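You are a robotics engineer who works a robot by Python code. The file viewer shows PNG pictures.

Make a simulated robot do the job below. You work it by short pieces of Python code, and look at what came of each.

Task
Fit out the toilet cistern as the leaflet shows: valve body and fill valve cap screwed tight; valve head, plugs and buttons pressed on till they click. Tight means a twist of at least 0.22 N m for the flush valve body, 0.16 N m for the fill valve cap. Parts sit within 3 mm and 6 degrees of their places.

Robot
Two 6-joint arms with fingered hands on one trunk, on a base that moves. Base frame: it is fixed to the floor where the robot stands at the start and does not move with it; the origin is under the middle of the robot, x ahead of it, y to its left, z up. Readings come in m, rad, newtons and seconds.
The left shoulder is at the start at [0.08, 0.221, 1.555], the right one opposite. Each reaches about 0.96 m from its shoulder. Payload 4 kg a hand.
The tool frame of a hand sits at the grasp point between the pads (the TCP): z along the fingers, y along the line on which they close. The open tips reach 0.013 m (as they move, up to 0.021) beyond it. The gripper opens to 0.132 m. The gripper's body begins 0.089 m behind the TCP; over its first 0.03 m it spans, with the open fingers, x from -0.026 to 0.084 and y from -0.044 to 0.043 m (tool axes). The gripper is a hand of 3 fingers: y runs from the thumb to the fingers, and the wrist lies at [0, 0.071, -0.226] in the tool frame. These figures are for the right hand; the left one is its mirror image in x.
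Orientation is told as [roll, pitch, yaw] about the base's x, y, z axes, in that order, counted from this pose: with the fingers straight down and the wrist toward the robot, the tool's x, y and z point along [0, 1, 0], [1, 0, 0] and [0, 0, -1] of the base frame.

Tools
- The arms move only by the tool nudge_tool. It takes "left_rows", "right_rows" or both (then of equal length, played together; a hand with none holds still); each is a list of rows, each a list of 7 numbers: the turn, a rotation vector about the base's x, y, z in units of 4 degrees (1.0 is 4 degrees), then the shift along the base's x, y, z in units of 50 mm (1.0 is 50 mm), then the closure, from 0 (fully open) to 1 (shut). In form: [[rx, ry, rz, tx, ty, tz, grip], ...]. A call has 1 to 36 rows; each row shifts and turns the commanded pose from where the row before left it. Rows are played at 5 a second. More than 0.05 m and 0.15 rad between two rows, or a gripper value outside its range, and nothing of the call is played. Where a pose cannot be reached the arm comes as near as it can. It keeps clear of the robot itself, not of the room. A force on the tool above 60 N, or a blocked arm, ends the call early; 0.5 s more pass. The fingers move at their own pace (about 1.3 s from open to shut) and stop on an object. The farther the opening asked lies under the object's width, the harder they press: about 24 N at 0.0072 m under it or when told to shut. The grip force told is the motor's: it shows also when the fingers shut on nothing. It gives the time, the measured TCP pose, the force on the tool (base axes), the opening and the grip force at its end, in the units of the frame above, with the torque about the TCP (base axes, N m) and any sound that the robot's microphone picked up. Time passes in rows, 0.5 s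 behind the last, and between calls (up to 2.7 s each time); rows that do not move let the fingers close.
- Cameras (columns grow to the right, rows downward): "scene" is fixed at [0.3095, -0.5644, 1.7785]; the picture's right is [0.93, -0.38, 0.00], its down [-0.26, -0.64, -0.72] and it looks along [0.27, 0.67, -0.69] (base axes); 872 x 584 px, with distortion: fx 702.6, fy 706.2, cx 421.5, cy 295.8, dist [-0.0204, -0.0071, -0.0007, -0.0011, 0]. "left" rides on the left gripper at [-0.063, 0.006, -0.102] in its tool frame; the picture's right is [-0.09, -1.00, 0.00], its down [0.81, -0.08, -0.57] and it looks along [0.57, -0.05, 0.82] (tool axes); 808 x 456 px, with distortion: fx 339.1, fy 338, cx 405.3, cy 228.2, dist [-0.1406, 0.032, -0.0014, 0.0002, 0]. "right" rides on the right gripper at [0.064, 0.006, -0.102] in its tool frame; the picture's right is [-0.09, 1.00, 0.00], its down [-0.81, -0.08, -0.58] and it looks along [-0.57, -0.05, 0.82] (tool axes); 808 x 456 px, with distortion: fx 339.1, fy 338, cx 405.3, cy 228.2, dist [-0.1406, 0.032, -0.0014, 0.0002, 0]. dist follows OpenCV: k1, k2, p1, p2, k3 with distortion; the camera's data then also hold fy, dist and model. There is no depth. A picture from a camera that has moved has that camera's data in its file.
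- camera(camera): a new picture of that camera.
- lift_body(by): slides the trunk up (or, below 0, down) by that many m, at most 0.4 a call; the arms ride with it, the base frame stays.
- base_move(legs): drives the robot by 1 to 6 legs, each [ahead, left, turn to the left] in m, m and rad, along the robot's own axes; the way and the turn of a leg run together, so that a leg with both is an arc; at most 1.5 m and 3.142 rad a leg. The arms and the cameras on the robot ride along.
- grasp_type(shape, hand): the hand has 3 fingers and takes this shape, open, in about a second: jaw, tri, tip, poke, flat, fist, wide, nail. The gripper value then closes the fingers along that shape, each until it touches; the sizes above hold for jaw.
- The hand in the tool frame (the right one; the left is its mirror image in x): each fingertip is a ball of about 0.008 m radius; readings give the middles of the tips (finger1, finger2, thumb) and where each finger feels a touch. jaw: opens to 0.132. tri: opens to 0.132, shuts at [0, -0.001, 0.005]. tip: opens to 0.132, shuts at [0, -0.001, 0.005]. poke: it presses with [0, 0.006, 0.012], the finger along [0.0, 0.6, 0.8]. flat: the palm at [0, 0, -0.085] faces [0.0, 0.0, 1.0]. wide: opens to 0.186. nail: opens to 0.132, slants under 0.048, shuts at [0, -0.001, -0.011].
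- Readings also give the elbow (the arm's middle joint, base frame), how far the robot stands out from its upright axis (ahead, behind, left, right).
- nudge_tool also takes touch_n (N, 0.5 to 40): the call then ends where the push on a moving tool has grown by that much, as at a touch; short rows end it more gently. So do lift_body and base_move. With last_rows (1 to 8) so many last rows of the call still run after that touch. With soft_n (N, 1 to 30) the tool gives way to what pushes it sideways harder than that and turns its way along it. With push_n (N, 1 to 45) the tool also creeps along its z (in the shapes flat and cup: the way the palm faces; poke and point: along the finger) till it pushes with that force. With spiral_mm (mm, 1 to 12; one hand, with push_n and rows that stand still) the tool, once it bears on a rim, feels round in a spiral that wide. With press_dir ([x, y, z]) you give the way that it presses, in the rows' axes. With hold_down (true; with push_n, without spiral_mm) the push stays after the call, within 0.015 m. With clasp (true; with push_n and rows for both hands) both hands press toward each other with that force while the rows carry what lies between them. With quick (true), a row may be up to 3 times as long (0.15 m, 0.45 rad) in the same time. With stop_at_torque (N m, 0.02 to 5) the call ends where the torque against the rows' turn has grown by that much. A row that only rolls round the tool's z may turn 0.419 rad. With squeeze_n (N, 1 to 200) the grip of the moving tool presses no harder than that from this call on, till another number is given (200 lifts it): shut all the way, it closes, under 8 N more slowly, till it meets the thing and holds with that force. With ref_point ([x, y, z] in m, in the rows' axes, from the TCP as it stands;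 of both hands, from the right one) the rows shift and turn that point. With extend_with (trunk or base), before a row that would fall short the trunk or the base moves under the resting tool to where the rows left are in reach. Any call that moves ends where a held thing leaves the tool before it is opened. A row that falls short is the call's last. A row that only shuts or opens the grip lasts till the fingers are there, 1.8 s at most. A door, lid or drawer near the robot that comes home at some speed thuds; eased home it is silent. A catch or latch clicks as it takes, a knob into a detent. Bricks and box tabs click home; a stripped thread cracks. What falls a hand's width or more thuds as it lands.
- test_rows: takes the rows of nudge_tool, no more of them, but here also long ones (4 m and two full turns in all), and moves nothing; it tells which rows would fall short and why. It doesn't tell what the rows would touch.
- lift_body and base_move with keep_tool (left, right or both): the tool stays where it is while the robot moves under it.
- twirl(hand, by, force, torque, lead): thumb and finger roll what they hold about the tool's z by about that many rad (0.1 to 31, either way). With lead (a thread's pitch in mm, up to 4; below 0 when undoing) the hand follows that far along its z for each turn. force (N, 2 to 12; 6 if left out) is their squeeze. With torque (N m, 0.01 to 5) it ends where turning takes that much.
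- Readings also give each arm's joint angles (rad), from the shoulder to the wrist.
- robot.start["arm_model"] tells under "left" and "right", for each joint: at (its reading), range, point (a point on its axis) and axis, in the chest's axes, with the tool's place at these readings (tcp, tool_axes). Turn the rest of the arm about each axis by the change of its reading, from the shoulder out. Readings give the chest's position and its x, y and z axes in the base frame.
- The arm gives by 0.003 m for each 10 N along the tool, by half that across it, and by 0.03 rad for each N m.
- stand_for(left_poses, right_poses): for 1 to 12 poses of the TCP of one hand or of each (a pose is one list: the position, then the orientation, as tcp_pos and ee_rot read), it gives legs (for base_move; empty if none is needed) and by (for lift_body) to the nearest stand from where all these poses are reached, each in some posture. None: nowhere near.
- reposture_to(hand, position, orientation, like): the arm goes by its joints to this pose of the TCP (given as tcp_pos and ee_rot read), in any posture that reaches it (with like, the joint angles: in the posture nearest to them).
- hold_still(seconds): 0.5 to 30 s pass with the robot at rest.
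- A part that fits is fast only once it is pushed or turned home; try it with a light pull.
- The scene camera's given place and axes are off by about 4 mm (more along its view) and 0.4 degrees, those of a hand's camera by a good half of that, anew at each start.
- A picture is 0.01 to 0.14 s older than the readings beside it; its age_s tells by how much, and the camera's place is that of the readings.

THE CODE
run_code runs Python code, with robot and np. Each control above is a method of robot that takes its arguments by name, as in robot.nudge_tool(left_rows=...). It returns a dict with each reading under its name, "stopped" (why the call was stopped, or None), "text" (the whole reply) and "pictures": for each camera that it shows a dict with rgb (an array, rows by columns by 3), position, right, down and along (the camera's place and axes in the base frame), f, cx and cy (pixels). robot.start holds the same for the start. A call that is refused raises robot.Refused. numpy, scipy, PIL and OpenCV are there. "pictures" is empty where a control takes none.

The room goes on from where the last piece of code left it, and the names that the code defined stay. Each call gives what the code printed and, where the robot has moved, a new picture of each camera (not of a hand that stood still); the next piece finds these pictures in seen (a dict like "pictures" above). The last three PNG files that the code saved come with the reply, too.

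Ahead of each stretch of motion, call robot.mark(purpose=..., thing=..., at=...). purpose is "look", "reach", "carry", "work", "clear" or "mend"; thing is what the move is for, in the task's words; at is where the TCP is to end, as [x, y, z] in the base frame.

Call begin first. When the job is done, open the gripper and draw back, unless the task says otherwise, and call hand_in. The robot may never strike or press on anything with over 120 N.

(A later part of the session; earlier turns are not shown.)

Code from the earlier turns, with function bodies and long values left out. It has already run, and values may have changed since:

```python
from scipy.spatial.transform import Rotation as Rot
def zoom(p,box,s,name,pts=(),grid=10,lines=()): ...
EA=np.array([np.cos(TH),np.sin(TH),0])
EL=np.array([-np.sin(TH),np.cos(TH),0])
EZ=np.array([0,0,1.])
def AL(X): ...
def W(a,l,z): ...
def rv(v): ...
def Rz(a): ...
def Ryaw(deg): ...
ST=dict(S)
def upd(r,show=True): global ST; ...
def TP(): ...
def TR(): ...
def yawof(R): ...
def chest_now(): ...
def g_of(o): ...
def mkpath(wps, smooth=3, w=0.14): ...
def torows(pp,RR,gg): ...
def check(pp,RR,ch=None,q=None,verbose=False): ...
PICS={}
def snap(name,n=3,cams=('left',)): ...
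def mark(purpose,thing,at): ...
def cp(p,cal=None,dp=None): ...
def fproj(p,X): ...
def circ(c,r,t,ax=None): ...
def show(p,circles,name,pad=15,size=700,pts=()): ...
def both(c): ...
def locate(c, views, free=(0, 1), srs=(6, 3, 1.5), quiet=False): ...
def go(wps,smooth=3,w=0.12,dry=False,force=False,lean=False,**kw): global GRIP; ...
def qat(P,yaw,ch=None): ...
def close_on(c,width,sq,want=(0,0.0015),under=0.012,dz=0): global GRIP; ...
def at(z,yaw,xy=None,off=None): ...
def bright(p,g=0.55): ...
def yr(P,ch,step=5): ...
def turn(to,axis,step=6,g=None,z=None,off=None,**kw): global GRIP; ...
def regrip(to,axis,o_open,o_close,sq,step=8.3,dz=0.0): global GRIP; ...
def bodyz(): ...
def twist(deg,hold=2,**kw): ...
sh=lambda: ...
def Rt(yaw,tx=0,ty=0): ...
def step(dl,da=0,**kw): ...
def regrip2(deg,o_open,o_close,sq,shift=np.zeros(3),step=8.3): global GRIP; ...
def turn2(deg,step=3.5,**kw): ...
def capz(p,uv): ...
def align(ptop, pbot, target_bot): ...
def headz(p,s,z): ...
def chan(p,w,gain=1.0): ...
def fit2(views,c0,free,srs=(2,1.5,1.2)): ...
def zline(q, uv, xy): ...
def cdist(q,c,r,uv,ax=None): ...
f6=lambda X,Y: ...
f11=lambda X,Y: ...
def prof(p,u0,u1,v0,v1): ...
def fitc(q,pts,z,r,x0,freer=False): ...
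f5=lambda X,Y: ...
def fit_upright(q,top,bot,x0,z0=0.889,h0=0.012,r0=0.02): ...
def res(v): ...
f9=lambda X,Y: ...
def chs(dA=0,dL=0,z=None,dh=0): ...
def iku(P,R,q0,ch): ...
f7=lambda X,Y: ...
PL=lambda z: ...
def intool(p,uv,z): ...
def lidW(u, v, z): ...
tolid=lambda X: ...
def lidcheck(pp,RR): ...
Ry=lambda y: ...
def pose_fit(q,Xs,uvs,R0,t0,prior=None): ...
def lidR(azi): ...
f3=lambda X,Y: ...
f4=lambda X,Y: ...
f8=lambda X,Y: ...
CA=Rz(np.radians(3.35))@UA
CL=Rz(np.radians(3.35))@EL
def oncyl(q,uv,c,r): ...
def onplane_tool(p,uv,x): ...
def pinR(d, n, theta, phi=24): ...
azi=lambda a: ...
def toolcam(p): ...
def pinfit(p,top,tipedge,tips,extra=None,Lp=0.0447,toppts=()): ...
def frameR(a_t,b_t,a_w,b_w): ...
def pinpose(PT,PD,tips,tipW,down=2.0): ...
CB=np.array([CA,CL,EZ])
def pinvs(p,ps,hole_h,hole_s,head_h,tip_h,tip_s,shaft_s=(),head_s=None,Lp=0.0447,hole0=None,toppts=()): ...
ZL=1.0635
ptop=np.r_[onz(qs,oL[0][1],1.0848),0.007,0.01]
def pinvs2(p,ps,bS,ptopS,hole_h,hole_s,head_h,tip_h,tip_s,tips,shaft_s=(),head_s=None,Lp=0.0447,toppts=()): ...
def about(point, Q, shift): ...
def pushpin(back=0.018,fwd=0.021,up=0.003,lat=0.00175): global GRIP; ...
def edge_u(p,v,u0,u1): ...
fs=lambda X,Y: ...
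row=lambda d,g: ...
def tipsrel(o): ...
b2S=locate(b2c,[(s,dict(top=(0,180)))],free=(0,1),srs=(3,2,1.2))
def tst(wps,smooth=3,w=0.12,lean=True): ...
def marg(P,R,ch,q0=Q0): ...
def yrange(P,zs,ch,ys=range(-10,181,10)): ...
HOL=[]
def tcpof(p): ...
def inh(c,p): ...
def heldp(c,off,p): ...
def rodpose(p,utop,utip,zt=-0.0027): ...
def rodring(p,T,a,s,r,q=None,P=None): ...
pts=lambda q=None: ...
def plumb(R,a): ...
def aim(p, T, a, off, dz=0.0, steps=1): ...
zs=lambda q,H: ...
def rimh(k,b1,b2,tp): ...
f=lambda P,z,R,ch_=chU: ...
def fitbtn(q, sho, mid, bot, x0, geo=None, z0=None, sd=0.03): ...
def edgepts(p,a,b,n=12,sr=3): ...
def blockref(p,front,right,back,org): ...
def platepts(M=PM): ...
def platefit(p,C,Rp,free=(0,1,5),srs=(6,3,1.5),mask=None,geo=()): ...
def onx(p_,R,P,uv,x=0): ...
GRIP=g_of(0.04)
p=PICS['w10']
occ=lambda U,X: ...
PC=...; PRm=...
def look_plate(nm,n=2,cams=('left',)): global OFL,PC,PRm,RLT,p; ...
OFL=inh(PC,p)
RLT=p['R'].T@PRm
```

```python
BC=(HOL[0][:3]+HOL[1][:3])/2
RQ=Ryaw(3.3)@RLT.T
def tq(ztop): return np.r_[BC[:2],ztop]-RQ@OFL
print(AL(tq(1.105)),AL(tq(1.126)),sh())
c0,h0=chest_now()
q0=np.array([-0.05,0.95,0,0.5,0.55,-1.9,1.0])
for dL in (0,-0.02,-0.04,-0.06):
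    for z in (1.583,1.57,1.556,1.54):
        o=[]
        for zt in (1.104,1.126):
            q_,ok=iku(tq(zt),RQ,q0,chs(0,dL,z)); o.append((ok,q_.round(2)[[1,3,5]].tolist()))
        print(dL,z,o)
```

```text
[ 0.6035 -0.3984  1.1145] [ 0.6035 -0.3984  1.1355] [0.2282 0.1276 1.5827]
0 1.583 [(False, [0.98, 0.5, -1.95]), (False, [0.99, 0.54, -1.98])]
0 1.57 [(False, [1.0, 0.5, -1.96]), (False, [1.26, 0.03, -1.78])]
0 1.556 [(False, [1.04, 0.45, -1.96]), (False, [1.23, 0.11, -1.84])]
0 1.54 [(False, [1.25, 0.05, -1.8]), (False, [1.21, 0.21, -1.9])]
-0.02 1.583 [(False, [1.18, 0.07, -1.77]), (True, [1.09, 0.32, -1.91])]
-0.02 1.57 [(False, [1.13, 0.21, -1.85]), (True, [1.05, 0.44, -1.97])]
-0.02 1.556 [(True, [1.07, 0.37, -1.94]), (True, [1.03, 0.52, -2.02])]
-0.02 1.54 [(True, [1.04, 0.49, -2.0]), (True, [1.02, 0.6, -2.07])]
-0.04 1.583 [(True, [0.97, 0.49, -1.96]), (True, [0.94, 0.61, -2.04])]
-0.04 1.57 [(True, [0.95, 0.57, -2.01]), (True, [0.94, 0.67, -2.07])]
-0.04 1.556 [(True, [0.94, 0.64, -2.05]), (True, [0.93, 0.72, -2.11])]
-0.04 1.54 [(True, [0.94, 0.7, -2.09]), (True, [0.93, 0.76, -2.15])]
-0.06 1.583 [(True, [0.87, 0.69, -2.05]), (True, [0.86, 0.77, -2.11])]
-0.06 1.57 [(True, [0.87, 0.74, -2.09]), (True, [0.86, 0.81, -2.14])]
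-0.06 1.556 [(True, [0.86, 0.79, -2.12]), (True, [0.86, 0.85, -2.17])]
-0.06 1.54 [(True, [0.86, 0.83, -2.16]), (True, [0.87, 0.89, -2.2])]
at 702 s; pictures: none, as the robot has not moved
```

```python
for frac in (1.0,0.75):
  RQ=Ryaw(3.3)@rv(Rot.from_matrix(RLT).as_rotvec()*[frac,1,1]).T
  print('frac',frac)
  for dA in (0,0.025):
    for dL in (0.01,0,-0.01,-0.02,-0.03):
        o=[]
        for zt in (1.104,1.124):
            q_,ok=iku(tq(zt),RQ,q0,chs(dA,dL,1.583)); o.append((ok,q_.round(2)[[3,5]].tolist()))
        print(dA,dL,o)
print(ST['stands out'],ST['robot x, y, heading'])
```

```text
frac 1.0
0 0.01 [(False, [0.5, -1.94]), (False, [0.5, -1.97])]
0 0 [(False, [0.5, -1.95]), (False, [0.55, -1.98])]
0 -0.01 [(False, [0.51, -1.95]), (False, [0.06, -1.79])]
0 -0.02 [(False, [0.07, -1.77]), (True, [0.27, -1.88])]
0 -0.03 [(True, [0.29, -1.87]), (True, [0.49, -1.98])]
0.025 0.01 [(False, [0.49, -1.91]), (False, [0.1, -1.78])]
0.025 0 [(False, [0.11, -1.77]), (True, [0.35, -1.89])]
0.025 -0.01 [(True, [0.36, -1.88]), (True, [0.53, -1.97])]
0.025 -0.02 [(True, [0.53, -1.95]), (True, [0.63, -2.01])]
0.025 -0.03 [(True, [0.64, -2.0]), (True, [0.72, -2.05])]
frac 0.75
0 0.01 [(False, [0.5, -1.93]), (False, [0.5, -1.95])]
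0 0 [(False, [0.5, -1.94]), (False, [0.03, -1.75])]
0 -0.01 [(False, [0.36, -1.88]), (False, [0.16, -1.81])]
0 -0.02 [(False, [0.18, -1.8]), (True, [0.42, -1.93])]
0 -0.03 [(True, [0.42, -1.92]), (True, [0.56, -1.99])]
0.025 0.01 [(False, [0.14, -1.76]), (False, [0.21, -1.81])]
0.025 0 [(False, [0.21, -1.79]), (True, [0.45, -1.92])]
0.025 -0.01 [(True, [0.46, -1.9]), (True, [0.58, -1.98])]
0.025 -0.02 [(True, [0.59, -1.96]), (True, [0.68, -2.02])]
0.025 -0.03 [(True, [0.68, -2.0]), (True, [0.76, -2.06])]
[0.703, 0.29, 0.658, 0.448] [0.0064, 0.0321, -0.404]
at 702 s; pictures: none, as the robot has not moved
```

```python
mark('carry','plate',tq(1.105))
upd(robot.nudge_tool(left_rows=[row([0,0,0.006],GRIP),row([0,0,0.009],GRIP),row([0,0,0.005],GRIP)]))
step(-0.014,0.02)
look_plate('w14',2)
c0,h0=chest_now()
RQ=Ryaw(3.3)@RLT.T
for zt in (1.104,1.124):
    q_,ok=iku(tq(zt),RQ,q0,chest_now()); print(ok,q_.round(2))
def clearance(pp,RR):
    obs=[(np.r_[HOL[0][:2],1.1105],0.018),(np.r_[HOL[1][:2],1.1105],0.013),(BC+0.0615*CL+0.0205*EZ,0.006),(BC-0.0615*CL+0.0205*EZ,0.006),(ptop[:3],0.025),(np.r_[b2S[:2],1.075],0.024)]
    G=np.array([[x,y,0.0073] for x in np.linspace(-0.074,0.074,31) for y in np.linspace(-0.0276,0.0276,12)]); out=[]
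    for P_,R_ in zip(pp,RR):
        X=P_+(OFL+G@RLT.T)@R_.T; m=1
        for o,r_ in obs:
            k=np.linalg.norm(X[:,:2]-o[:2],axis=1)<r_+0.01
            if k.any(): m=min(m,X[k,2].min()-o[2])
        Y=(X-BC)@CB.T; k=(abs(Y[:,0])<0.1)&(Y[:,1]<0.25)
        if k.any(): m=min(m,X[k,2].min()-ZL)
        out.append(int(min(m,0.099)*1e3))
    print('clearance',out)
hov=tq(1.1245)
wps=[(W(0.555,0.12,1.01),80,None,0.03),(W(0.555,-0.05,1.14),64,None,0.035),(W(0.56,-0.27,1.15),44,None,0.035),(hov+[0,0,0.008]-0.02*CA+0.012*CL,Rz(np.radians(12))@RQ,None,0.03),(hov,RQ,None,0.012)]
t=tst(wps,smooth=4,w=0.10); pp,RR,gg=go(wps,smooth=4,w=0.10,lean=True,dry=True); clearance(pp,RR)
```

```text
t 702.9 stop None | AL [0.539  0.2785 0.9363] rp 0.0 0.1 yaw 85.0 F [0.8, -0.7, -0.1] M [-0.01, 0.01, 0.05] open 0.0444 gf 12.5 q [ 1.4   0.02  0.    1.52  0.56 -1.97  0.98] chz 1.5827
   > left_touch: [[-0.0123, 0.024, 0.0064], [0.0119, 0.0241, 0.0059], [-0.0019, -0.0315, 0.0132]]
   > left joints allow a turn about the tool's z of: [0.0, -1.92]
t 704.6 stop None | AL [0.559  0.2652 0.9354] rp -0.1 0.1 yaw 84.9 F [-0.1, 0.9, -0.4] M [-0.01, -0.03, -0.03] open 0.0438 gf 11.9 q [ 1.4   0.02  0.    1.52  0.56 -1.98  0.98] chz 1.5838
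   > left_touch: [[-0.0116, 0.0241, 0.0052], [0.0118, 0.0234, 0.0071], [-0.0026, -0.0313, 0.0132]]
base [0.0361 0.014  0.    ] -0.41 shoulder [0.2475 0.1148 1.5838]
plate [0.558  0.2614 0.9257] yaw 84.54 n 125 med 0.17 in hand [-0.4 -4.3 10.1] [-4.69 -0.41  0.33] {}
1 top edge in hand [-0.6 23.2  7.8] bottom z 0.9206
-1 top edge in hand [ -0.3 -31.8  12.4] bottom z 0.9162
True [-0.07  1.09  0.    0.25  0.61 -1.84  0.93]
True [-0.07  1.01  0.    0.48  0.64 -1.96  1.02]
lean [0, 4, 4, 4, 4, 4, 4, 4, 6, 6, 8, 10, 12, 12, 12, 10, 8, 8, 6, 4, 4, 6, 8, 10, 13, 16, 18, 20, 0]
rows 28 bad [] qmin [-0.07 -0.2   0.    0.48  0.56 -1.97  0.95] qmax [ 1.39  1.01  0.    2.22  0.8  -1.92  1.82] elbow zmin 1.207
every row is in reach
left fingertips at the last pose, as now bent (base frame): [[0.739, -0.147, 1.127], [0.729, -0.126, 1.127], [0.681, -0.162, 1.134]]
lean [0, 4, 4, 4, 4, 4, 4, 4, 6, 6, 8, 10, 12, 12, 12, 10, 8, 8, 6, 4, 4, 6, 8, 10, 13, 16, 18, 20, 0]
rows 28 bad [] qmin [-0.07 -0.2   0.    0.48  0.56 -1.97  0.95] qmax [ 1.39  1.01  0.    2.22  0.8  -1.92  1.82] elbow zmin 1.207
max turn 0.350
clearance [99, 99, 99, 99, 99, 99, 99, 99, 99, 99, 99, 99, 99, 99, 72, 43, 42, 43, 44, 30, 24, 23, 21, 17, 10, 2, -5, -10, 6]
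at 705 s; pictures: scene, right, left
```

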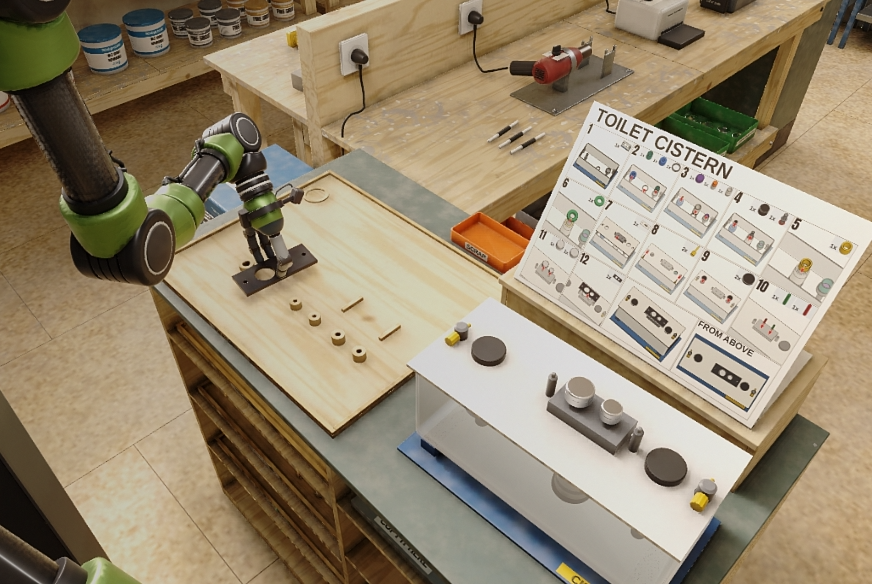

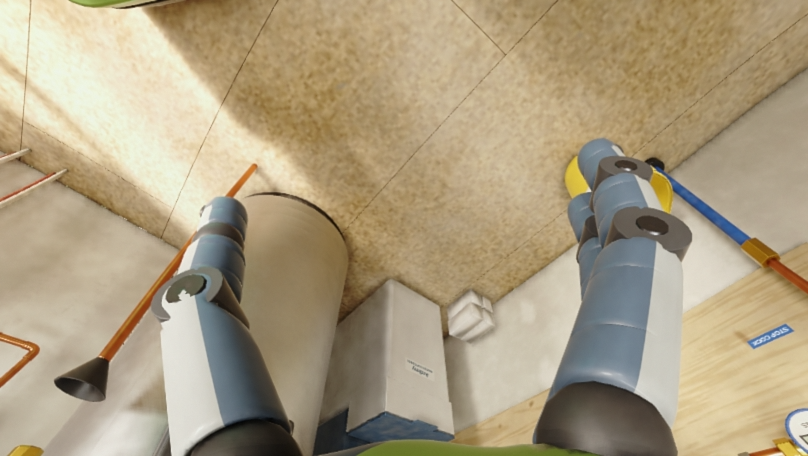

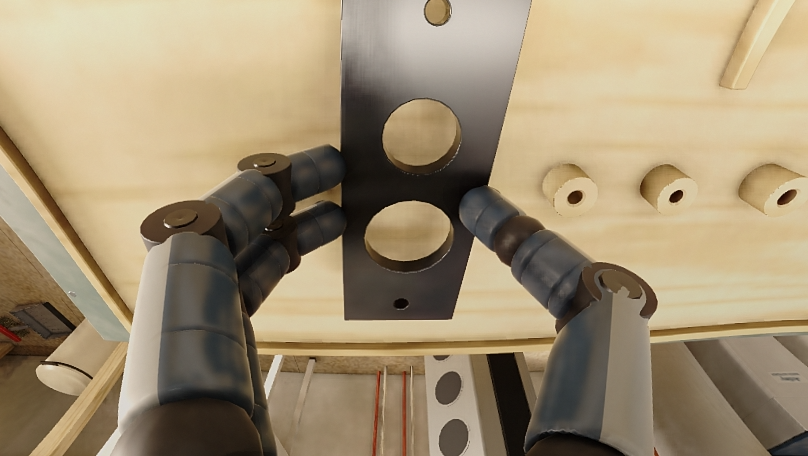

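```python
def incam(p,C,Rp):
    q=cp(p); Rc=np.array([q['right'],q['down'],q['along']]); return Rc@(C-q['position']),Rc@Rp
ref=None
for k in ('w12','w13','w14'):
    p_=PICS[k]; C_,R_,_=platefit(p_,tcpof(p_)+p_['R']@OFL,p_['R']@RLT,free=(0,1,2,3,4,5),srs=(3,1.5),mask=occ); c_,r_=incam(p_,C_,R_)
    if ref is None: ref=(c_,r_)
    print(k,'shift',((ref[1].T@(c_-ref[0]))*1e3).round(2),'turn',Rot.from_matrix(ref[1].T@r_).as_rotvec(degrees=True).round(2))
OFL=np.array([-0.0004,-0.0043,0.010]); RLT=rv(np.radians([-4.85,-0.15,0.43]))
RQ=Ryaw(3.3)@RLT.T; hov=tq(1.1245)
def lean_of(P,R,a):
    o=P-W(*sh()); o[2]=0; o/=np.linalg.norm(o); return rv(np.cross(o,EZ)*np.radians(a))@R
P1,P2,P3=W(0.56,0.12,1.01),W(0.565,-0.05,1.142),W(0.57,-0.24,1.15)
wps=[(P1,lean_of(P1,Ryaw(80),7),None,0.03),(P2,lean_of(P2,Ryaw(66),12),None,0.035),(P3,lean_of(P3,Ryaw(46),6),None,0.035),(hov+[0,0,0.007]-0.012*CA+0.012*CL,Rz(np.radians(16))@Ryaw(3.3)@rv(np.radians([3,0,0])),None,0.03),(hov,RQ,None,0.012)]
t=tst(wps,smooth=4,w=0.09,lean=False); pp,RR,gg=go(wps,smooth=4,w=0.09,dry=True); clearance(pp,RR); check(pp,RR,verbose=True)
```

```text
plate [0.5393 0.2748 0.9051] yaw 84.49 n 125 med 0.19 in hand [-0.4 -4.3  9.9] [-4.91 -0.04  0.48] {}
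w12 shift [0. 0. 0.] turn [0. 0. 0.]
plate [0.5393 0.2748 0.905 ] yaw 84.49 n 125 med 0.19 in hand [-0.4 -4.3  9.9] [-4.94 -0.04  0.48] {}
w13 shift [-0. -0.  0.] turn [-0.02  0.01  0.  ]
plate [0.558  0.2614 0.9257] yaw 84.54 n 125 med 0.17 in hand [-0.4 -4.3 10.1] [-4.69 -0.41  0.33] {}
w14 shift [0.01 0.1  0.19] turn [ 0.26 -0.38  0.  ]
rows 29 bad [] qmin [-0.07 -0.2   0.    0.49  0.56 -1.98  0.98] qmax [ 1.39  1.    0.    2.21  0.79 -1.9   1.8 ] elbow zmin 1.207
every row is in reach
left fingertips at the last pose, as now bent (base frame): [[0.739, -0.147, 1.127], [0.728, -0.126, 1.127], [0.681, -0.162, 1.134]]
rows 29 bad [] qmin [-0.07 -0.2   0.    0.49  0.56 -1.98  0.98] qmax [ 1.39  1.    0.    2.21  0.79 -1.9   1.8 ] elbow zmin 1.207
max turn 0.088
clearance [99, 99, 99, 99, 99, 99, 99, 99, 99, 99, 99, 99, 99, 99, 99, 46, 42, 43, 43, 43, 28, 20, 17, 15, 13, 11, 9, 8, 7, 6]
rows 29 bad [] qmin [-0.07 -0.2   0.    0.49  0.56 -1.98  0.98] qmax [ 1.39  1.    0.    2.21  0.79 -1.9   1.8 ] elbow zmin 1.207
[[ 1.39  0.02  0.    1.51  0.56 -1.97  0.98]
 [ 1.38  0.01  0.    1.54  0.57 -1.97  0.99]
 [ 1.35 -0.02  0.    1.59  0.59 -1.97  1.02]
 [ 1.31 -0.05  0.    1.66  0.61 -1.97  1.05]
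 [ 1.25 -0.1   0.    1.74  0.63 -1.96  1.11]
 [ 1.18 -0.14  0.    1.82  0.66 -1.94  1.16]
 [ 1.11 -0.17  0.    1.89  0.68 -1.92  1.22]
 [ 1.03 -0.2   0.    1.96  0.69 -1.9   1.29]
 [ 0.95 -0.2   0.    2.02  0.72 -1.9   1.35]
 [ 0.87 -0.2   0.    2.07  0.74 -1.91  1.42]
 [ 0.79 -0.19  0.    2.12  0.76 -1.91  1.49]
 [ 0.71 -0.17  0.    2.16  0.77 -1.92  1.56]
 [ 0.63 -0.14  0.    2.2   0.79 -1.93  1.62]
 [ 0.55 -0.11  0.    2.21  0.79 -1.92  1.68]
 [ 0.46 -0.05  0.    2.19  0.79 -1.93  1.73]
 [ 0.37  0.01  0.    2.14  0.78 -1.94  1.77]
 [ 0.29  0.07  0.    2.07  0.78 -1.94  1.79]
 [ 0.22  0.14  0.    1.99  0.78 -1.94  1.8 ]
 [ 0.16  0.21  0.    1.9   0.78 -1.94  1.8 ]
 [ 0.11  0.29  0.    1.8   0.78 -1.95  1.78]
 [ 0.07  0.36  0.    1.69  0.78 -1.96  1.74]
 [ 0.03  0.44  0.    1.56  0.79 -1.97  1.68]
 [ 0.    0.53  0.    1.41  0.79 -1.98  1.62]
 [-0.03  0.62  0.    1.25  0.78 -1.98  1.54]
 [-0.05  0.71  0.    1.08  0.76 -1.98  1.44]
 [-0.06  0.8   0.    0.92  0.74 -1.98  1.34]
 [-0.07  0.87  0.    0.76  0.71 -1.98  1.22]
 [-0.07  0.93  0.    0.65  0.68 -1.98  1.13]
 [-0.07  0.98  0.    0.55  0.66 -1.97  1.06]
 [-0.07  1.    0.    0.49  0.65 -1.96  1.03]]
at 705 s; pictures: scene
```

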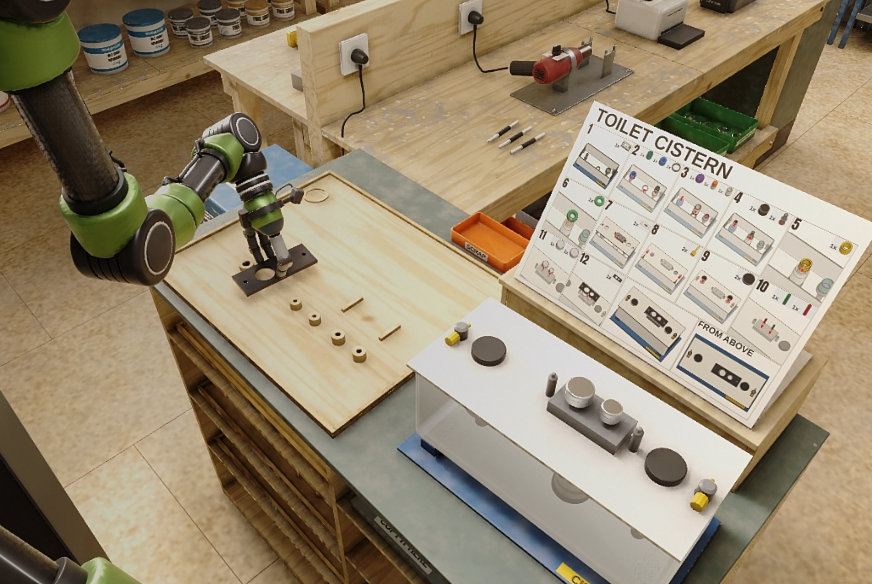

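```python
def slipcheck(k):
    p_=PICS[k]; C_,R_,_=platefit(p_,tcpof(p_)+p_['R']@OFL,p_['R']@RLT,free=(0,1,2,3,4,5),srs=(6,3,1.5),mask=occ); c_,r_=incam(p_,C_,R_)
    print(k,'shift',((ref[1].T@(c_-ref[0]))*1e3).round(2),'turn',Rot.from_matrix(ref[1].T@r_).as_rotvec(degrees=True).round(2)); return C_,R_
P1=W(0.56,0.07,0.955)
wps=[(P1,lean_of(P1,Ryaw(74),2),None,0.03)]
t=tst(wps,smooth=4,w=0.09,lean=False)
if 'every row' in t:
    mark('carry','plate',tq(1.105)); go(wps,smooth=4,w=0.09); print(ST['left_fingertips'])
    snap('w15',2); PC,PRm=slipcheck('w15')
```

```text
rows 10 bad [] qmin [ 0.86 -0.15  0.    1.51  0.56 -1.97  0.98] qmax [ 1.39  0.02  0.    1.75  0.67 -1.8   1.29] elbow zmin 1.207
every row is in reach
left fingertips at the last pose, as now bent (base frame): [[0.504, 0.301, 0.951], [0.48, 0.298, 0.95], [0.498, 0.241, 0.952]]
rows 10 bad [] qmin [ 0.86 -0.15  0.    1.51  0.56 -1.97  0.98] qmax [ 1.39  0.02  0.    1.75  0.67 -1.8   1.29] elbow zmin 1.207
t 707.0 stop None | AL [0.5594 0.0693 0.9558] rp -2.0 -0.2 yaw 74.0 F [-0.1, -0.8, 0.0] M [0.02, 0.0, -0.02] open 0.0436 gf 11.8 q [ 0.86 -0.16  0.    1.77  0.67 -1.8   1.29] chz 1.5826
   > left_touch: [[-0.0115, 0.0236, 0.0075], [0.0118, 0.0239, 0.0066], [-0.001, -0.0321, 0.0131]]
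   > left joints allow a turn about the tool's z of: [0.349, -1.571]
[[-0.0122, 0.0294, 0.0055], [0.0121, 0.0295, 0.0056], [0.0002, -0.0304, 0.0032]]
plate [0.5582 0.0648 0.9459] yaw 73.72 n 126 med 0.18 in hand [-0.5 -4.1 10.6] [-4.69 -0.95  0.45] {}
w15 shift [-0.06  0.13  0.71] turn [ 0.3  -0.92  0.04]
at 707 s; pictures: scene, left
```

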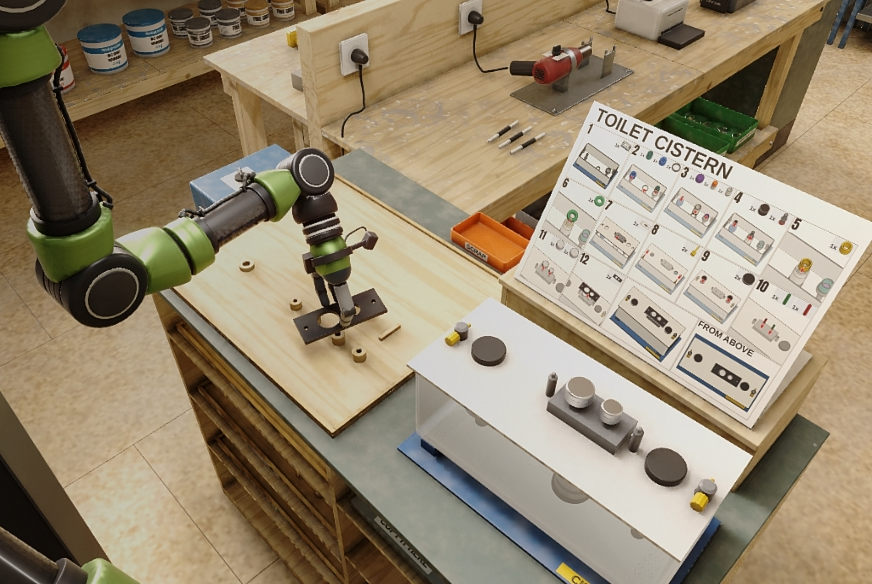

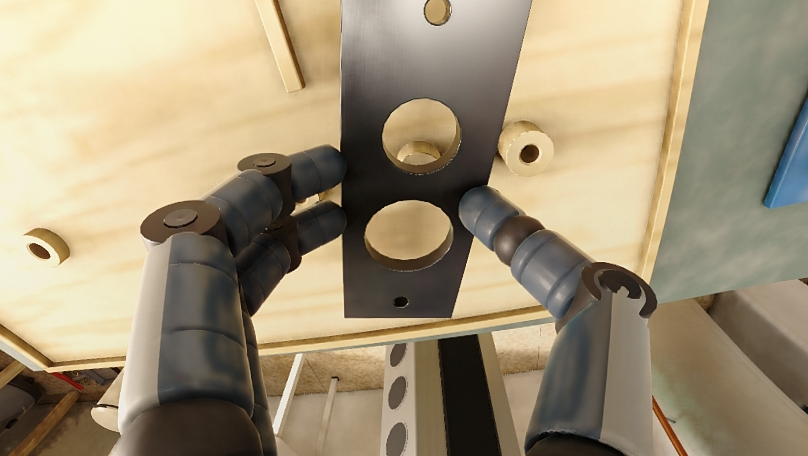

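```python
p=PICS['w15']; OFL=inh(PC,p); RLT=p['R'].T@PRm
hg=locate(np.r_[W(0.5494,0.008,0.904),0.0115,0.015],[(p,dict(top=(0,180)))],free=(0,1,3),srs=(5,3,1.5))
show(p,both(hg),'a.png',pad=15,size=600)
YS=72; RS=Ryaw(YS)@RLT.T
Cs=np.r_[hg[:2],0.904+0.0073]+Ryaw(YS)@np.array([0.0016,-0.0035,0])
tgt=Cs-RS@OFL+(TP()-tcpof(p)); print(AL(tgt))
wps=[(tgt+[0,0,0.012]+0.012*EL,RS,None,0.016),(tgt+[0,0,0.003],RS,None,0.008)]
t=tst(wps,smooth=2,lean=False)
```

```text
loc [0.5474 0.0081 0.904 ] d 24.3 h 15.0 n 58 med 0.22
[0.547  0.0106 0.9208]
rows 7 bad [] qmin [ 0.72 -0.15  0.    1.62  0.67 -1.8   1.29] qmax [ 0.86 -0.12  0.    1.76  0.75 -1.7   1.35] elbow zmin 1.206
every row is in reach
left fingertips at the last pose, as now bent (base frame): [[0.515, 0.241, 0.916], [0.491, 0.239, 0.916], [0.507, 0.181, 0.923]]
at 707 s; pictures: scene, a.png
```

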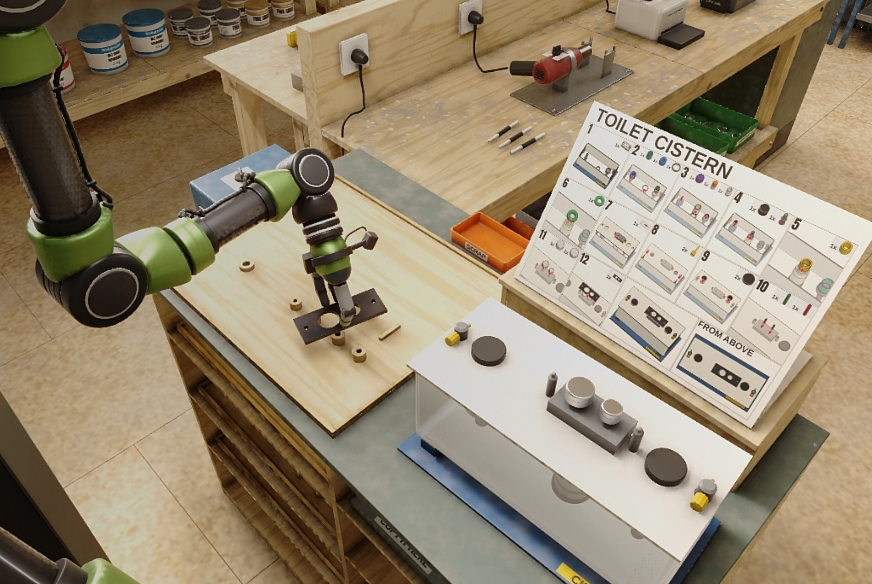

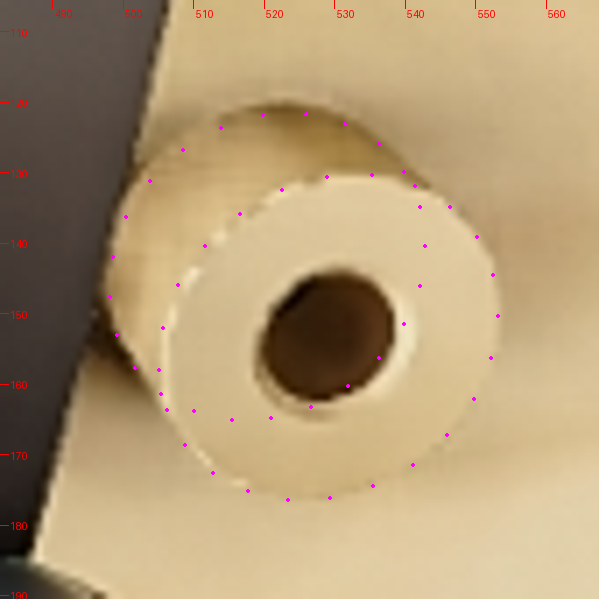

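```python
Cs=np.r_[hg[:2],0.9055+0.0073]+0.0006*EA+0.0006*EL+Ryaw(YS)@np.array([0.0017,-0.003,0])
tgt=Cs-RS@OFL+(TP()-tcpof(p))
wps=[(tgt+[0,0,0.012]+0.012*EL,RS,None,0.016),(tgt+[0,0,0.004],RS,None,0.008)]
mark('mend','plate',tgt)
r=go(wps,smooth=2)
if not r['stopped']:
    r=upd(robot.nudge_tool(left_rows=[row([0,0,-0.0015],GRIP)]*7,touch_n=2.5))
snap('w16',2,cams=('left','scene')); PC,PRm=slipcheck('w16'); p=PICS['w16']
print('level',np.degrees(PRm[2,:2]).round(1),'rel holder',(PRm.T@(PC-hg[:3])*1e3).round(1))
zoom(bright(p,0.7),(290,80,560,335),4,'a.png',pts=list(fproj(cp(p),circ(np.r_[hg[:2],0.905],0.012,np.linspace(0,6.28,30)))))
```

```text
rows 7 bad [] qmin [ 0.73 -0.15  0.    1.62  0.67 -1.8   1.29] qmax [ 0.86 -0.12  0.    1.76  0.75 -1.71  1.35] elbow zmin 1.206
t 708.7 stop None | AL [0.5473 0.0123 0.9257] rp 0.9 4.4 yaw 72.6 F [-0.5, 1.1, -0.3] M [0.0, 0.02, -0.01] open 0.0436 gf 11.9 q [ 0.73 -0.13  0.    1.63  0.75 -1.7   1.35] chz 1.5826
   > left_touch: [[-0.0118, 0.0242, 0.0069], [0.012, 0.024, 0.0071], [-0.0014, -0.0315, 0.0129]]
   > left joints allow a turn about the tool's z of: [0.524, -1.396]
t 710.0 stop stopped in row 4 (left hand): the force on the tool changed by as much as was asked; the commanded pose now lies on the row's line, as far along as the tool got | AL [0.5478 0.0122 0.9245] rp 0.9 4.4 yaw 72.8 F [0.2, -0.3, 0.1] M [-0.04, 0.03, 0.0] open 0.0436 gf 11.6 q [ 0.73 -0.13  0.    1.63  0.75 -1.7   1.35] chz 1.5826
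   > left_touch: [[-0.0125, 0.0232, 0.0073], [0.0119, 0.0238, 0.0076], [-0.0011, -0.0321, 0.013]]
   > left joints allow a turn about the tool's z of: [0.524, -1.396]
   > stopped in row 4 (left hand): the force on the tool changed by as much as was asked; the commanded pose now lies on the row's line, as far along as the tool got
plate [0.5465 0.0075 0.9138] yaw 72.19 n 125 med 0.19 in hand [-0.5 -4.1 10.8] [-4.59 -0.92  0.54] {}
w16 shift [0.01 0.13 0.81] turn [ 0.36 -0.86  0.05]
level [-0.   0.2] rel holder [ 0.7 -0.8 -9.8]
at 710 s; pictures: scene, left, a.png
```

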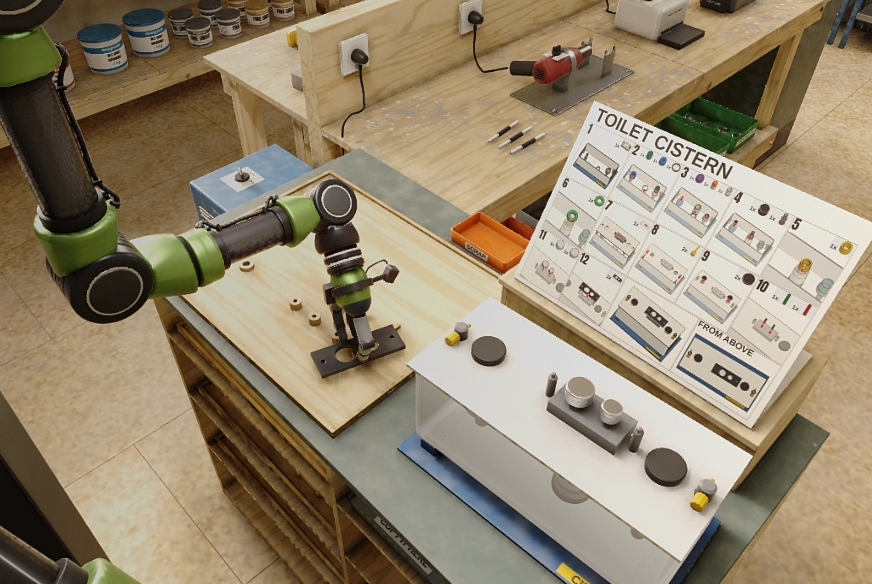

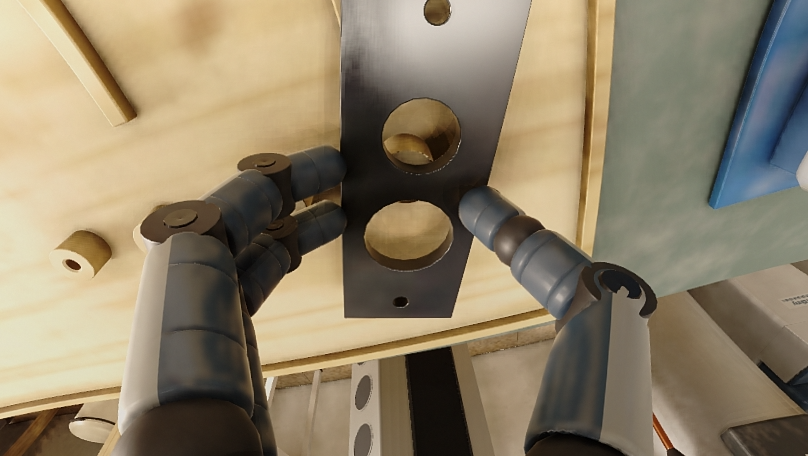

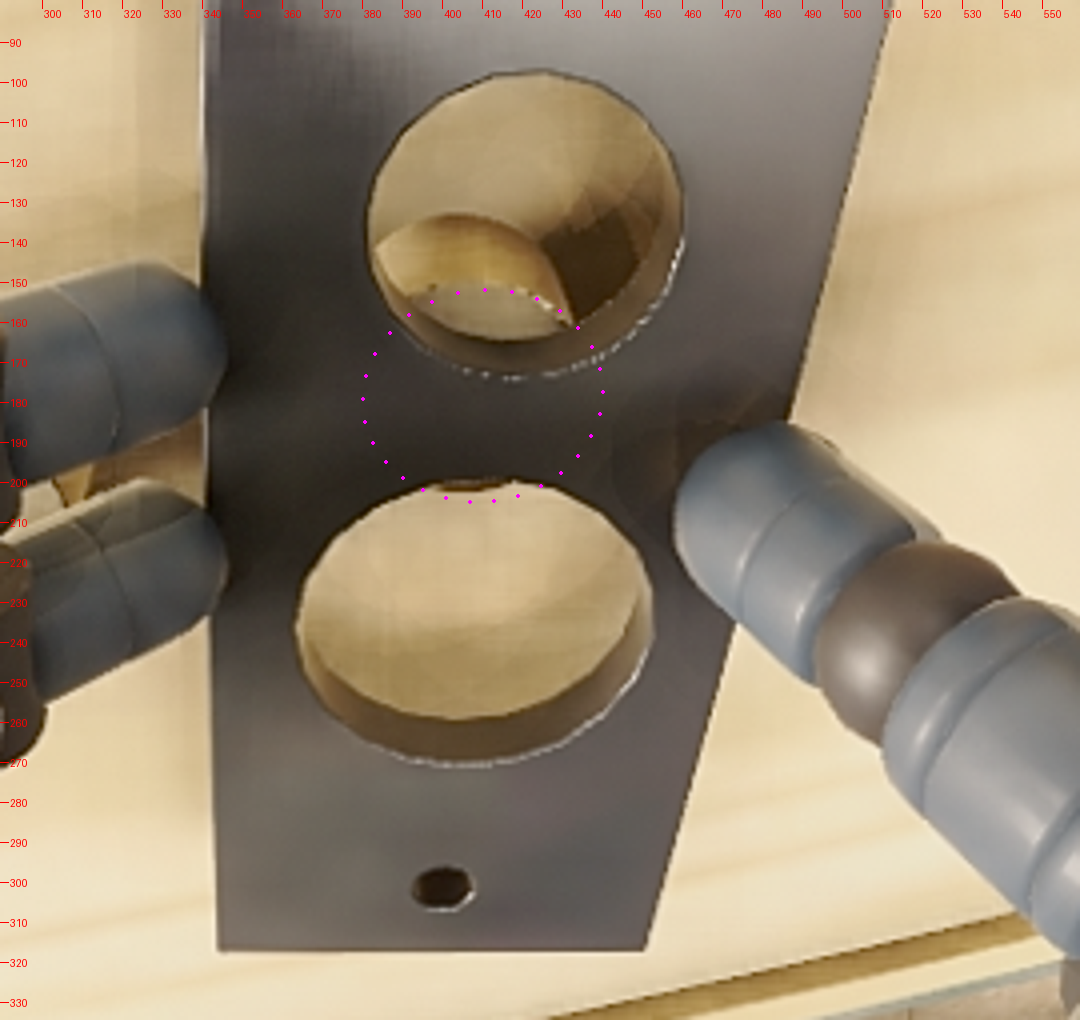

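```python
for tx in (-1,0,1,2,3):
    o=[]
    for zt in (1.104,1.1235):
        R_=Rt(3.3,tx,0); P_=np.r_[BC[:2],zt]-R_@np.array([0,-0.0003,0.002])
        q_,ok=iku(P_,R_,q0,chest_now()); o.append((ok,q_.round(2)[[3,5]].tolist()))
    print(tx,o)
hr=W(0.5482-0.0012,0.063+0.0004,0.906); print('neighbour in plate frame',(PRm.T@(hr-PC)*1e3).round(1))
```

```text
-1 [(True, [0.65, -1.93]), (True, [0.72, -1.99])]
0 [(True, [0.61, -1.92]), (True, [0.69, -1.98])]
1 [(True, [0.57, -1.92]), (True, [0.67, -1.98])]
2 [(True, [0.53, -1.91]), (True, [0.63, -1.98])]
3 [(True, [0.48, -1.9]), (True, [0.59, -1.97])]
neighbour in plate frame [16.6 53.3  7.9]
at 710 s; pictures: none, as the robot has not moved
```

```python
print(ST.keys())
print(AL(TP()), yawof(TR()), GRIP, OFL, RLT, PC, PRm)
```

```text
dict_keys(['stopped', 'text', 'time', 'left_tcp_pos', 'left_ee_rot', 'left_force', 'left_moment', 'left_opening', 'left_grip_force', 'left_shape', 'left_fingertips', 'left_joint angles', 'left_elbow', 'right_tcp_pos', 'right_ee_rot', 'right_force', 'right_moment', 'right_opening', 'right_grip_force', 'right_shape', 'right_fingertips', 'right_joint angles', 'right_elbow', 'trunk travel left (down, up)', 'robot x, y, heading', 'stands out', 'chest position', 'chest axes', 'pictures', 'arm_model', "left joints allow a turn about the tool's z of", 'stopped in row 9 (left hand)', 'left_touch', 'left_mean force', 'right_mean force', 'stopped in row 23 (left hand)', 'stopped in row 12 (left hand)', 'stopped in row 15 (left hand)', 'stopped in row 14 (left hand)', 'stopped in row 29 (left hand)', 'stopped in row 21 (left hand)', 'stopped in row 8 (left hand)', 'stopped in row 6 (left hand)', 'stopped in row 11 (left hand)', 'stopped in row 16 (left hand)', 'heard', 'stopped in row 5 (left hand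)', 'stopped in row 13 (left hand)', 'stopped in row 10 (left hand)', 'stopped in row 4 (left hand)', 'left hand out of reach, approached as far as the arm can', 'stopped in row 7 (left hand)', 'stopped in row 2 (left hand)'])
[0.5478 0.0122 0.9245] 72.76614885804659 0.696969696969697 [-0.0005 -0.0041  0.0106] [[ 0.9998 -0.0072 -0.0169]
 [ 0.0086  0.9966  0.0818]
 [ 0.0162 -0.0819  0.9965]] [0.5054 0.2082 0.9138] [[-0.9978 -0.0661  0.0003]
 [-0.0661  0.9978  0.003 ]
 [-0.0004  0.003  -1.    ]]
at 710 s; pictures: none, as the robot has not moved
```

```python
look_plate('q0',2,cams=('left','scene'))
print(ST['text'])
from PIL import Image
Image.fromarray(np.clip(PICS['q0']['rgb'],0,255).astype(np.uint8)).resize((1616,912),Image.LANCZOS).save('a.png')
Image.fromarray(np.clip(PICS['q0_scene']['rgb'],0,255).astype(np.uint8)).resize((1744,1168),Image.LANCZOS).save('b.png')
```

```text
plate [0.5465 0.0075 0.9138] yaw 72.19 n 125 med 0.18 in hand [-0.5 -4.1 10.8] [-4.59 -0.92  0.54] {}
1 top edge in hand [-0.7 23.4  8.5] bottom z 0.9066
-1 top edge in hand [ -0.2 -31.6  13. ] bottom z 0.9064
time: 710.0
left_tcp_pos: [0.5048, 0.213, 0.9245]
left_ee_rot: [0.016, 0.077, 1.647]
left_force: [0.2, -0.3, 0.1]
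left_moment: [-0.04, 0.03, 0.0]
left_opening: 0.0436
left_grip_force: 11.6
left_shape: tip
left_fingertips: [[-0.0122, 0.0294, 0.0055], [0.0121, 0.0295, 0.0056], [0.0002, -0.0304, 0.0032]]
left_touch: [[-0.0125, 0.0232, 0.0073], [0.0119, 0.0238, 0.0076], [-0.0011, -0.0321, 0.013]]
left_joint angles: [0.728, -0.129, 0.0, 1.628, 0.75, -1.702, 1.351]
left_elbow: [0.1785, 0.195, 1.2055]
right_tcp_pos: [0.3935, -0.5646, 0.9712]
right_ee_rot: [0.0, 0.003, -0.404]
right_force: [-0.1, 0.2, -0.1]
right_moment: [-0.02, 0.02, 0.02]
right_opening: 0.1319
right_grip_force: 0.1
right_shape: jaw
right_fingertips: [[0.0118, 0.074, 0.0051], [-0.0119, 0.0746, 0.0055], [0.0008, -0.0744, 0.0034]]
right_joint angles: [0.309, 0.658, 0.0, 0.693, -0.218, -2.016, -0.335]
right_elbow: [0.2091, -0.3788, 1.3102]
left joints allow a turn about the tool's z of: [0.524, -1.396]
trunk travel left (down, up): [-0.836, 0.004]
robot x, y, heading: [0.0282, 0.0263, -0.41]
stands out: [0.703, 0.29, 0.506, 0.448]
chest position: [0.0315, 0.0246, 1.5826]
chest axes: [[0.9191, -0.3941, -0.0025], [0.3941, 0.9191, 0.0], [0.0023, -0.001, 1.0]]
stopped in row 4 (left hand): the force on the tool changed by as much as was asked; the commanded pose now lies on the row's line, as far along as the tool got
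at 710 s; pictures: a.png, b.png
```

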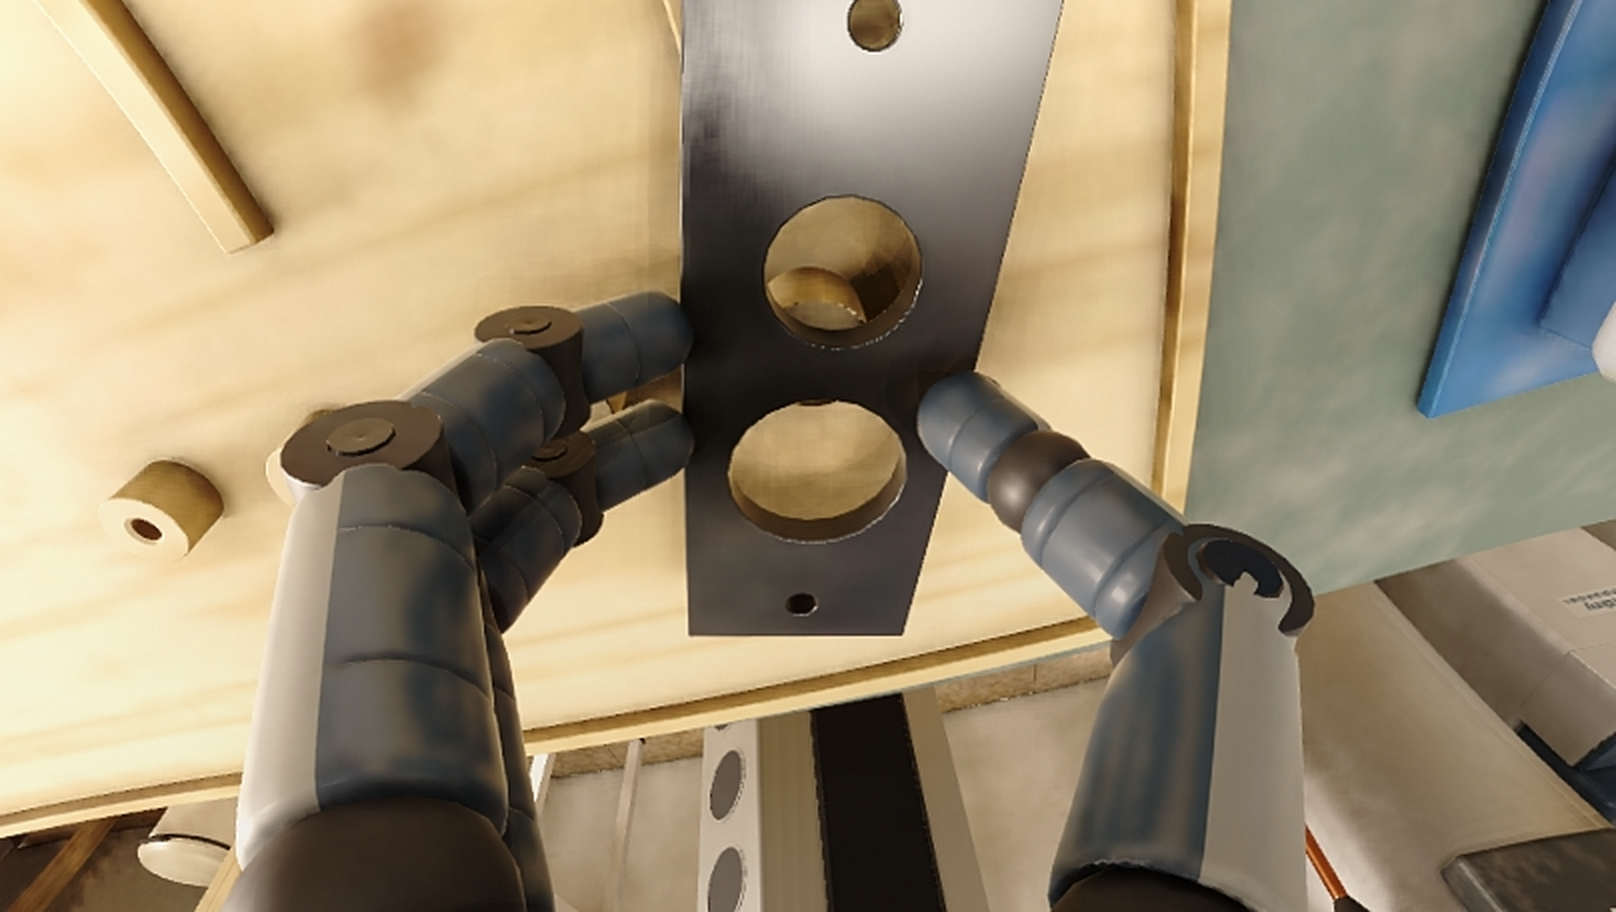

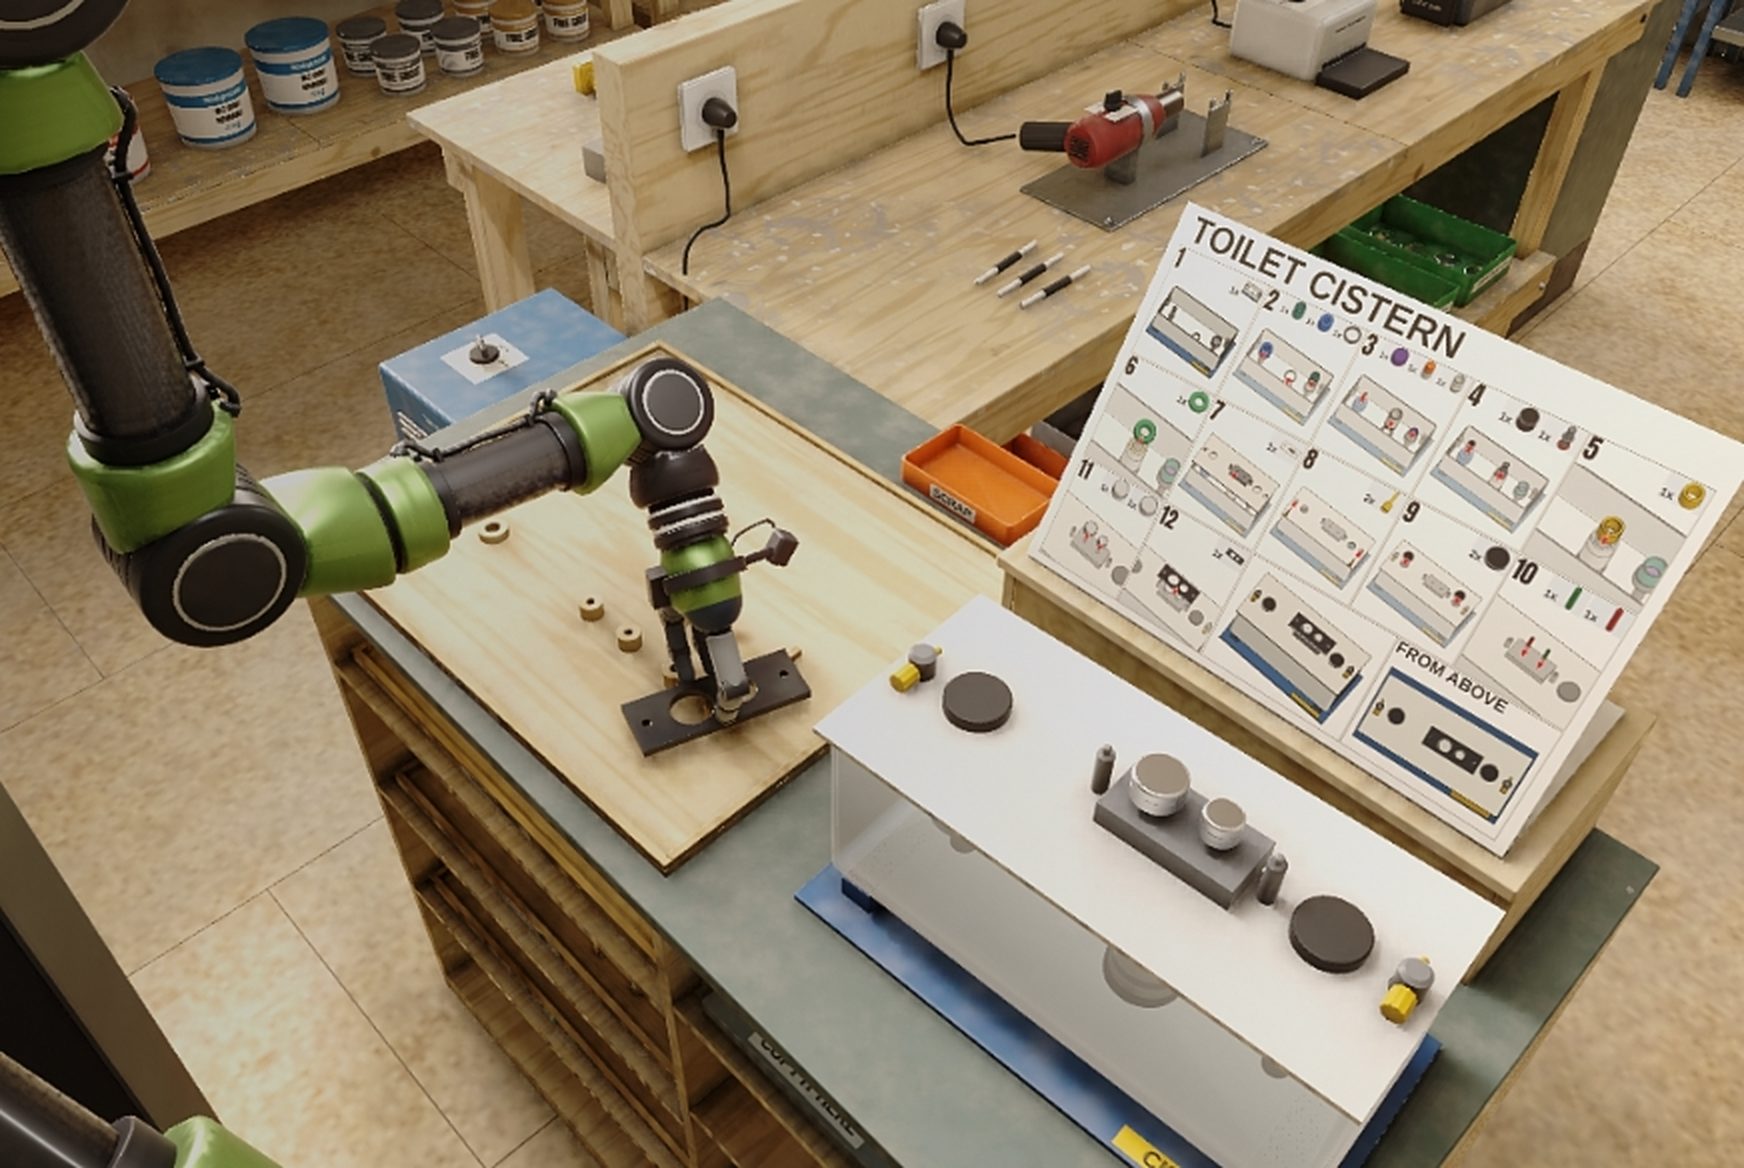

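```python
RT=PRm@rv([np.radians(-1),0,0])
def tgt(z,x=0.006,y=0.00025): return TP()+(PC-RT@np.array([x,y,z])-tcpof(p))
print(AL(tgt(0.0095)),AL(tgt(0.0015)),AL(TP()),AL(tcpof(p)))
mark('mend','plate: grip it anew, lower on its sides',tgt(0.0015))
g=g_of(0.060)
pp,RR,gg=mkpath([(tgt(0.0095),RT,g,0.003)],smooth=2,w=0.035)
rows=[[0,0,0,0,0,0,g]]+torows(pp,RR,np.full(len(pp),g))
print(len(rows)); check(pp,RR)
r=upd(robot.nudge_tool(left_rows=rows)); GRIP=g
print(ST['left_fingertips'],ST.get('left_touch') if 'left_touch' in r else None)
PCw,PRw=PC.copy(),PRm.copy()
snap('q1',2); p=PICS['q1']; OFL=inh(PCw,p); RLT=p['R'].T@PRw
look_plate('q1',2)
Image.fromarray(PICS['q1']['rgb']).resize((1616,912),Image.LANCZOS).save('a.png')
```

```text
[0.5522 0.0052 0.9236] [0.5522 0.0053 0.9156] [0.5478 0.0122 0.9245] [0.5477 0.0123 0.9242]
5
rows 4 bad [] qmin [ 0.64 -0.13  0.    1.62  0.67 -1.7   1.35] qmax [ 0.73 -0.13  0.    1.65  0.75 -1.64  1.4 ] elbow zmin 1.206
t 712.5 stop None | AL [0.5508 0.0042 0.9225] rp 0.0 -0.9 yaw 72.1 F [0.3, 0.2, 0.7] M [0.0, -0.02, -0.04] open 0.0593 gf 0.0 q [ 0.65 -0.14  0.    1.65  0.67 -1.64  1.4 ] chz 1.5826
   > left joints allow a turn about the tool's z of: [0.698, -1.396]
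[[-0.0124, 0.0372, 0.0047], [0.0125, 0.0384, 0.0052], [-0.0001, -0.0391, 0.0041]] None
plate [0.5464 0.0063 0.9137] yaw 72.29 n 128 med 0.20 in hand [6.3 0.  8.6] [ 0.99 -0.02 -0.16] {}
1 top edge in hand [ 6.4 27.6  9. ] bottom z 0.9063
-1 top edge in hand [  6.2 -27.6   8.1] bottom z 0.9064
at 712 s; pictures: scene, left, a.png
```

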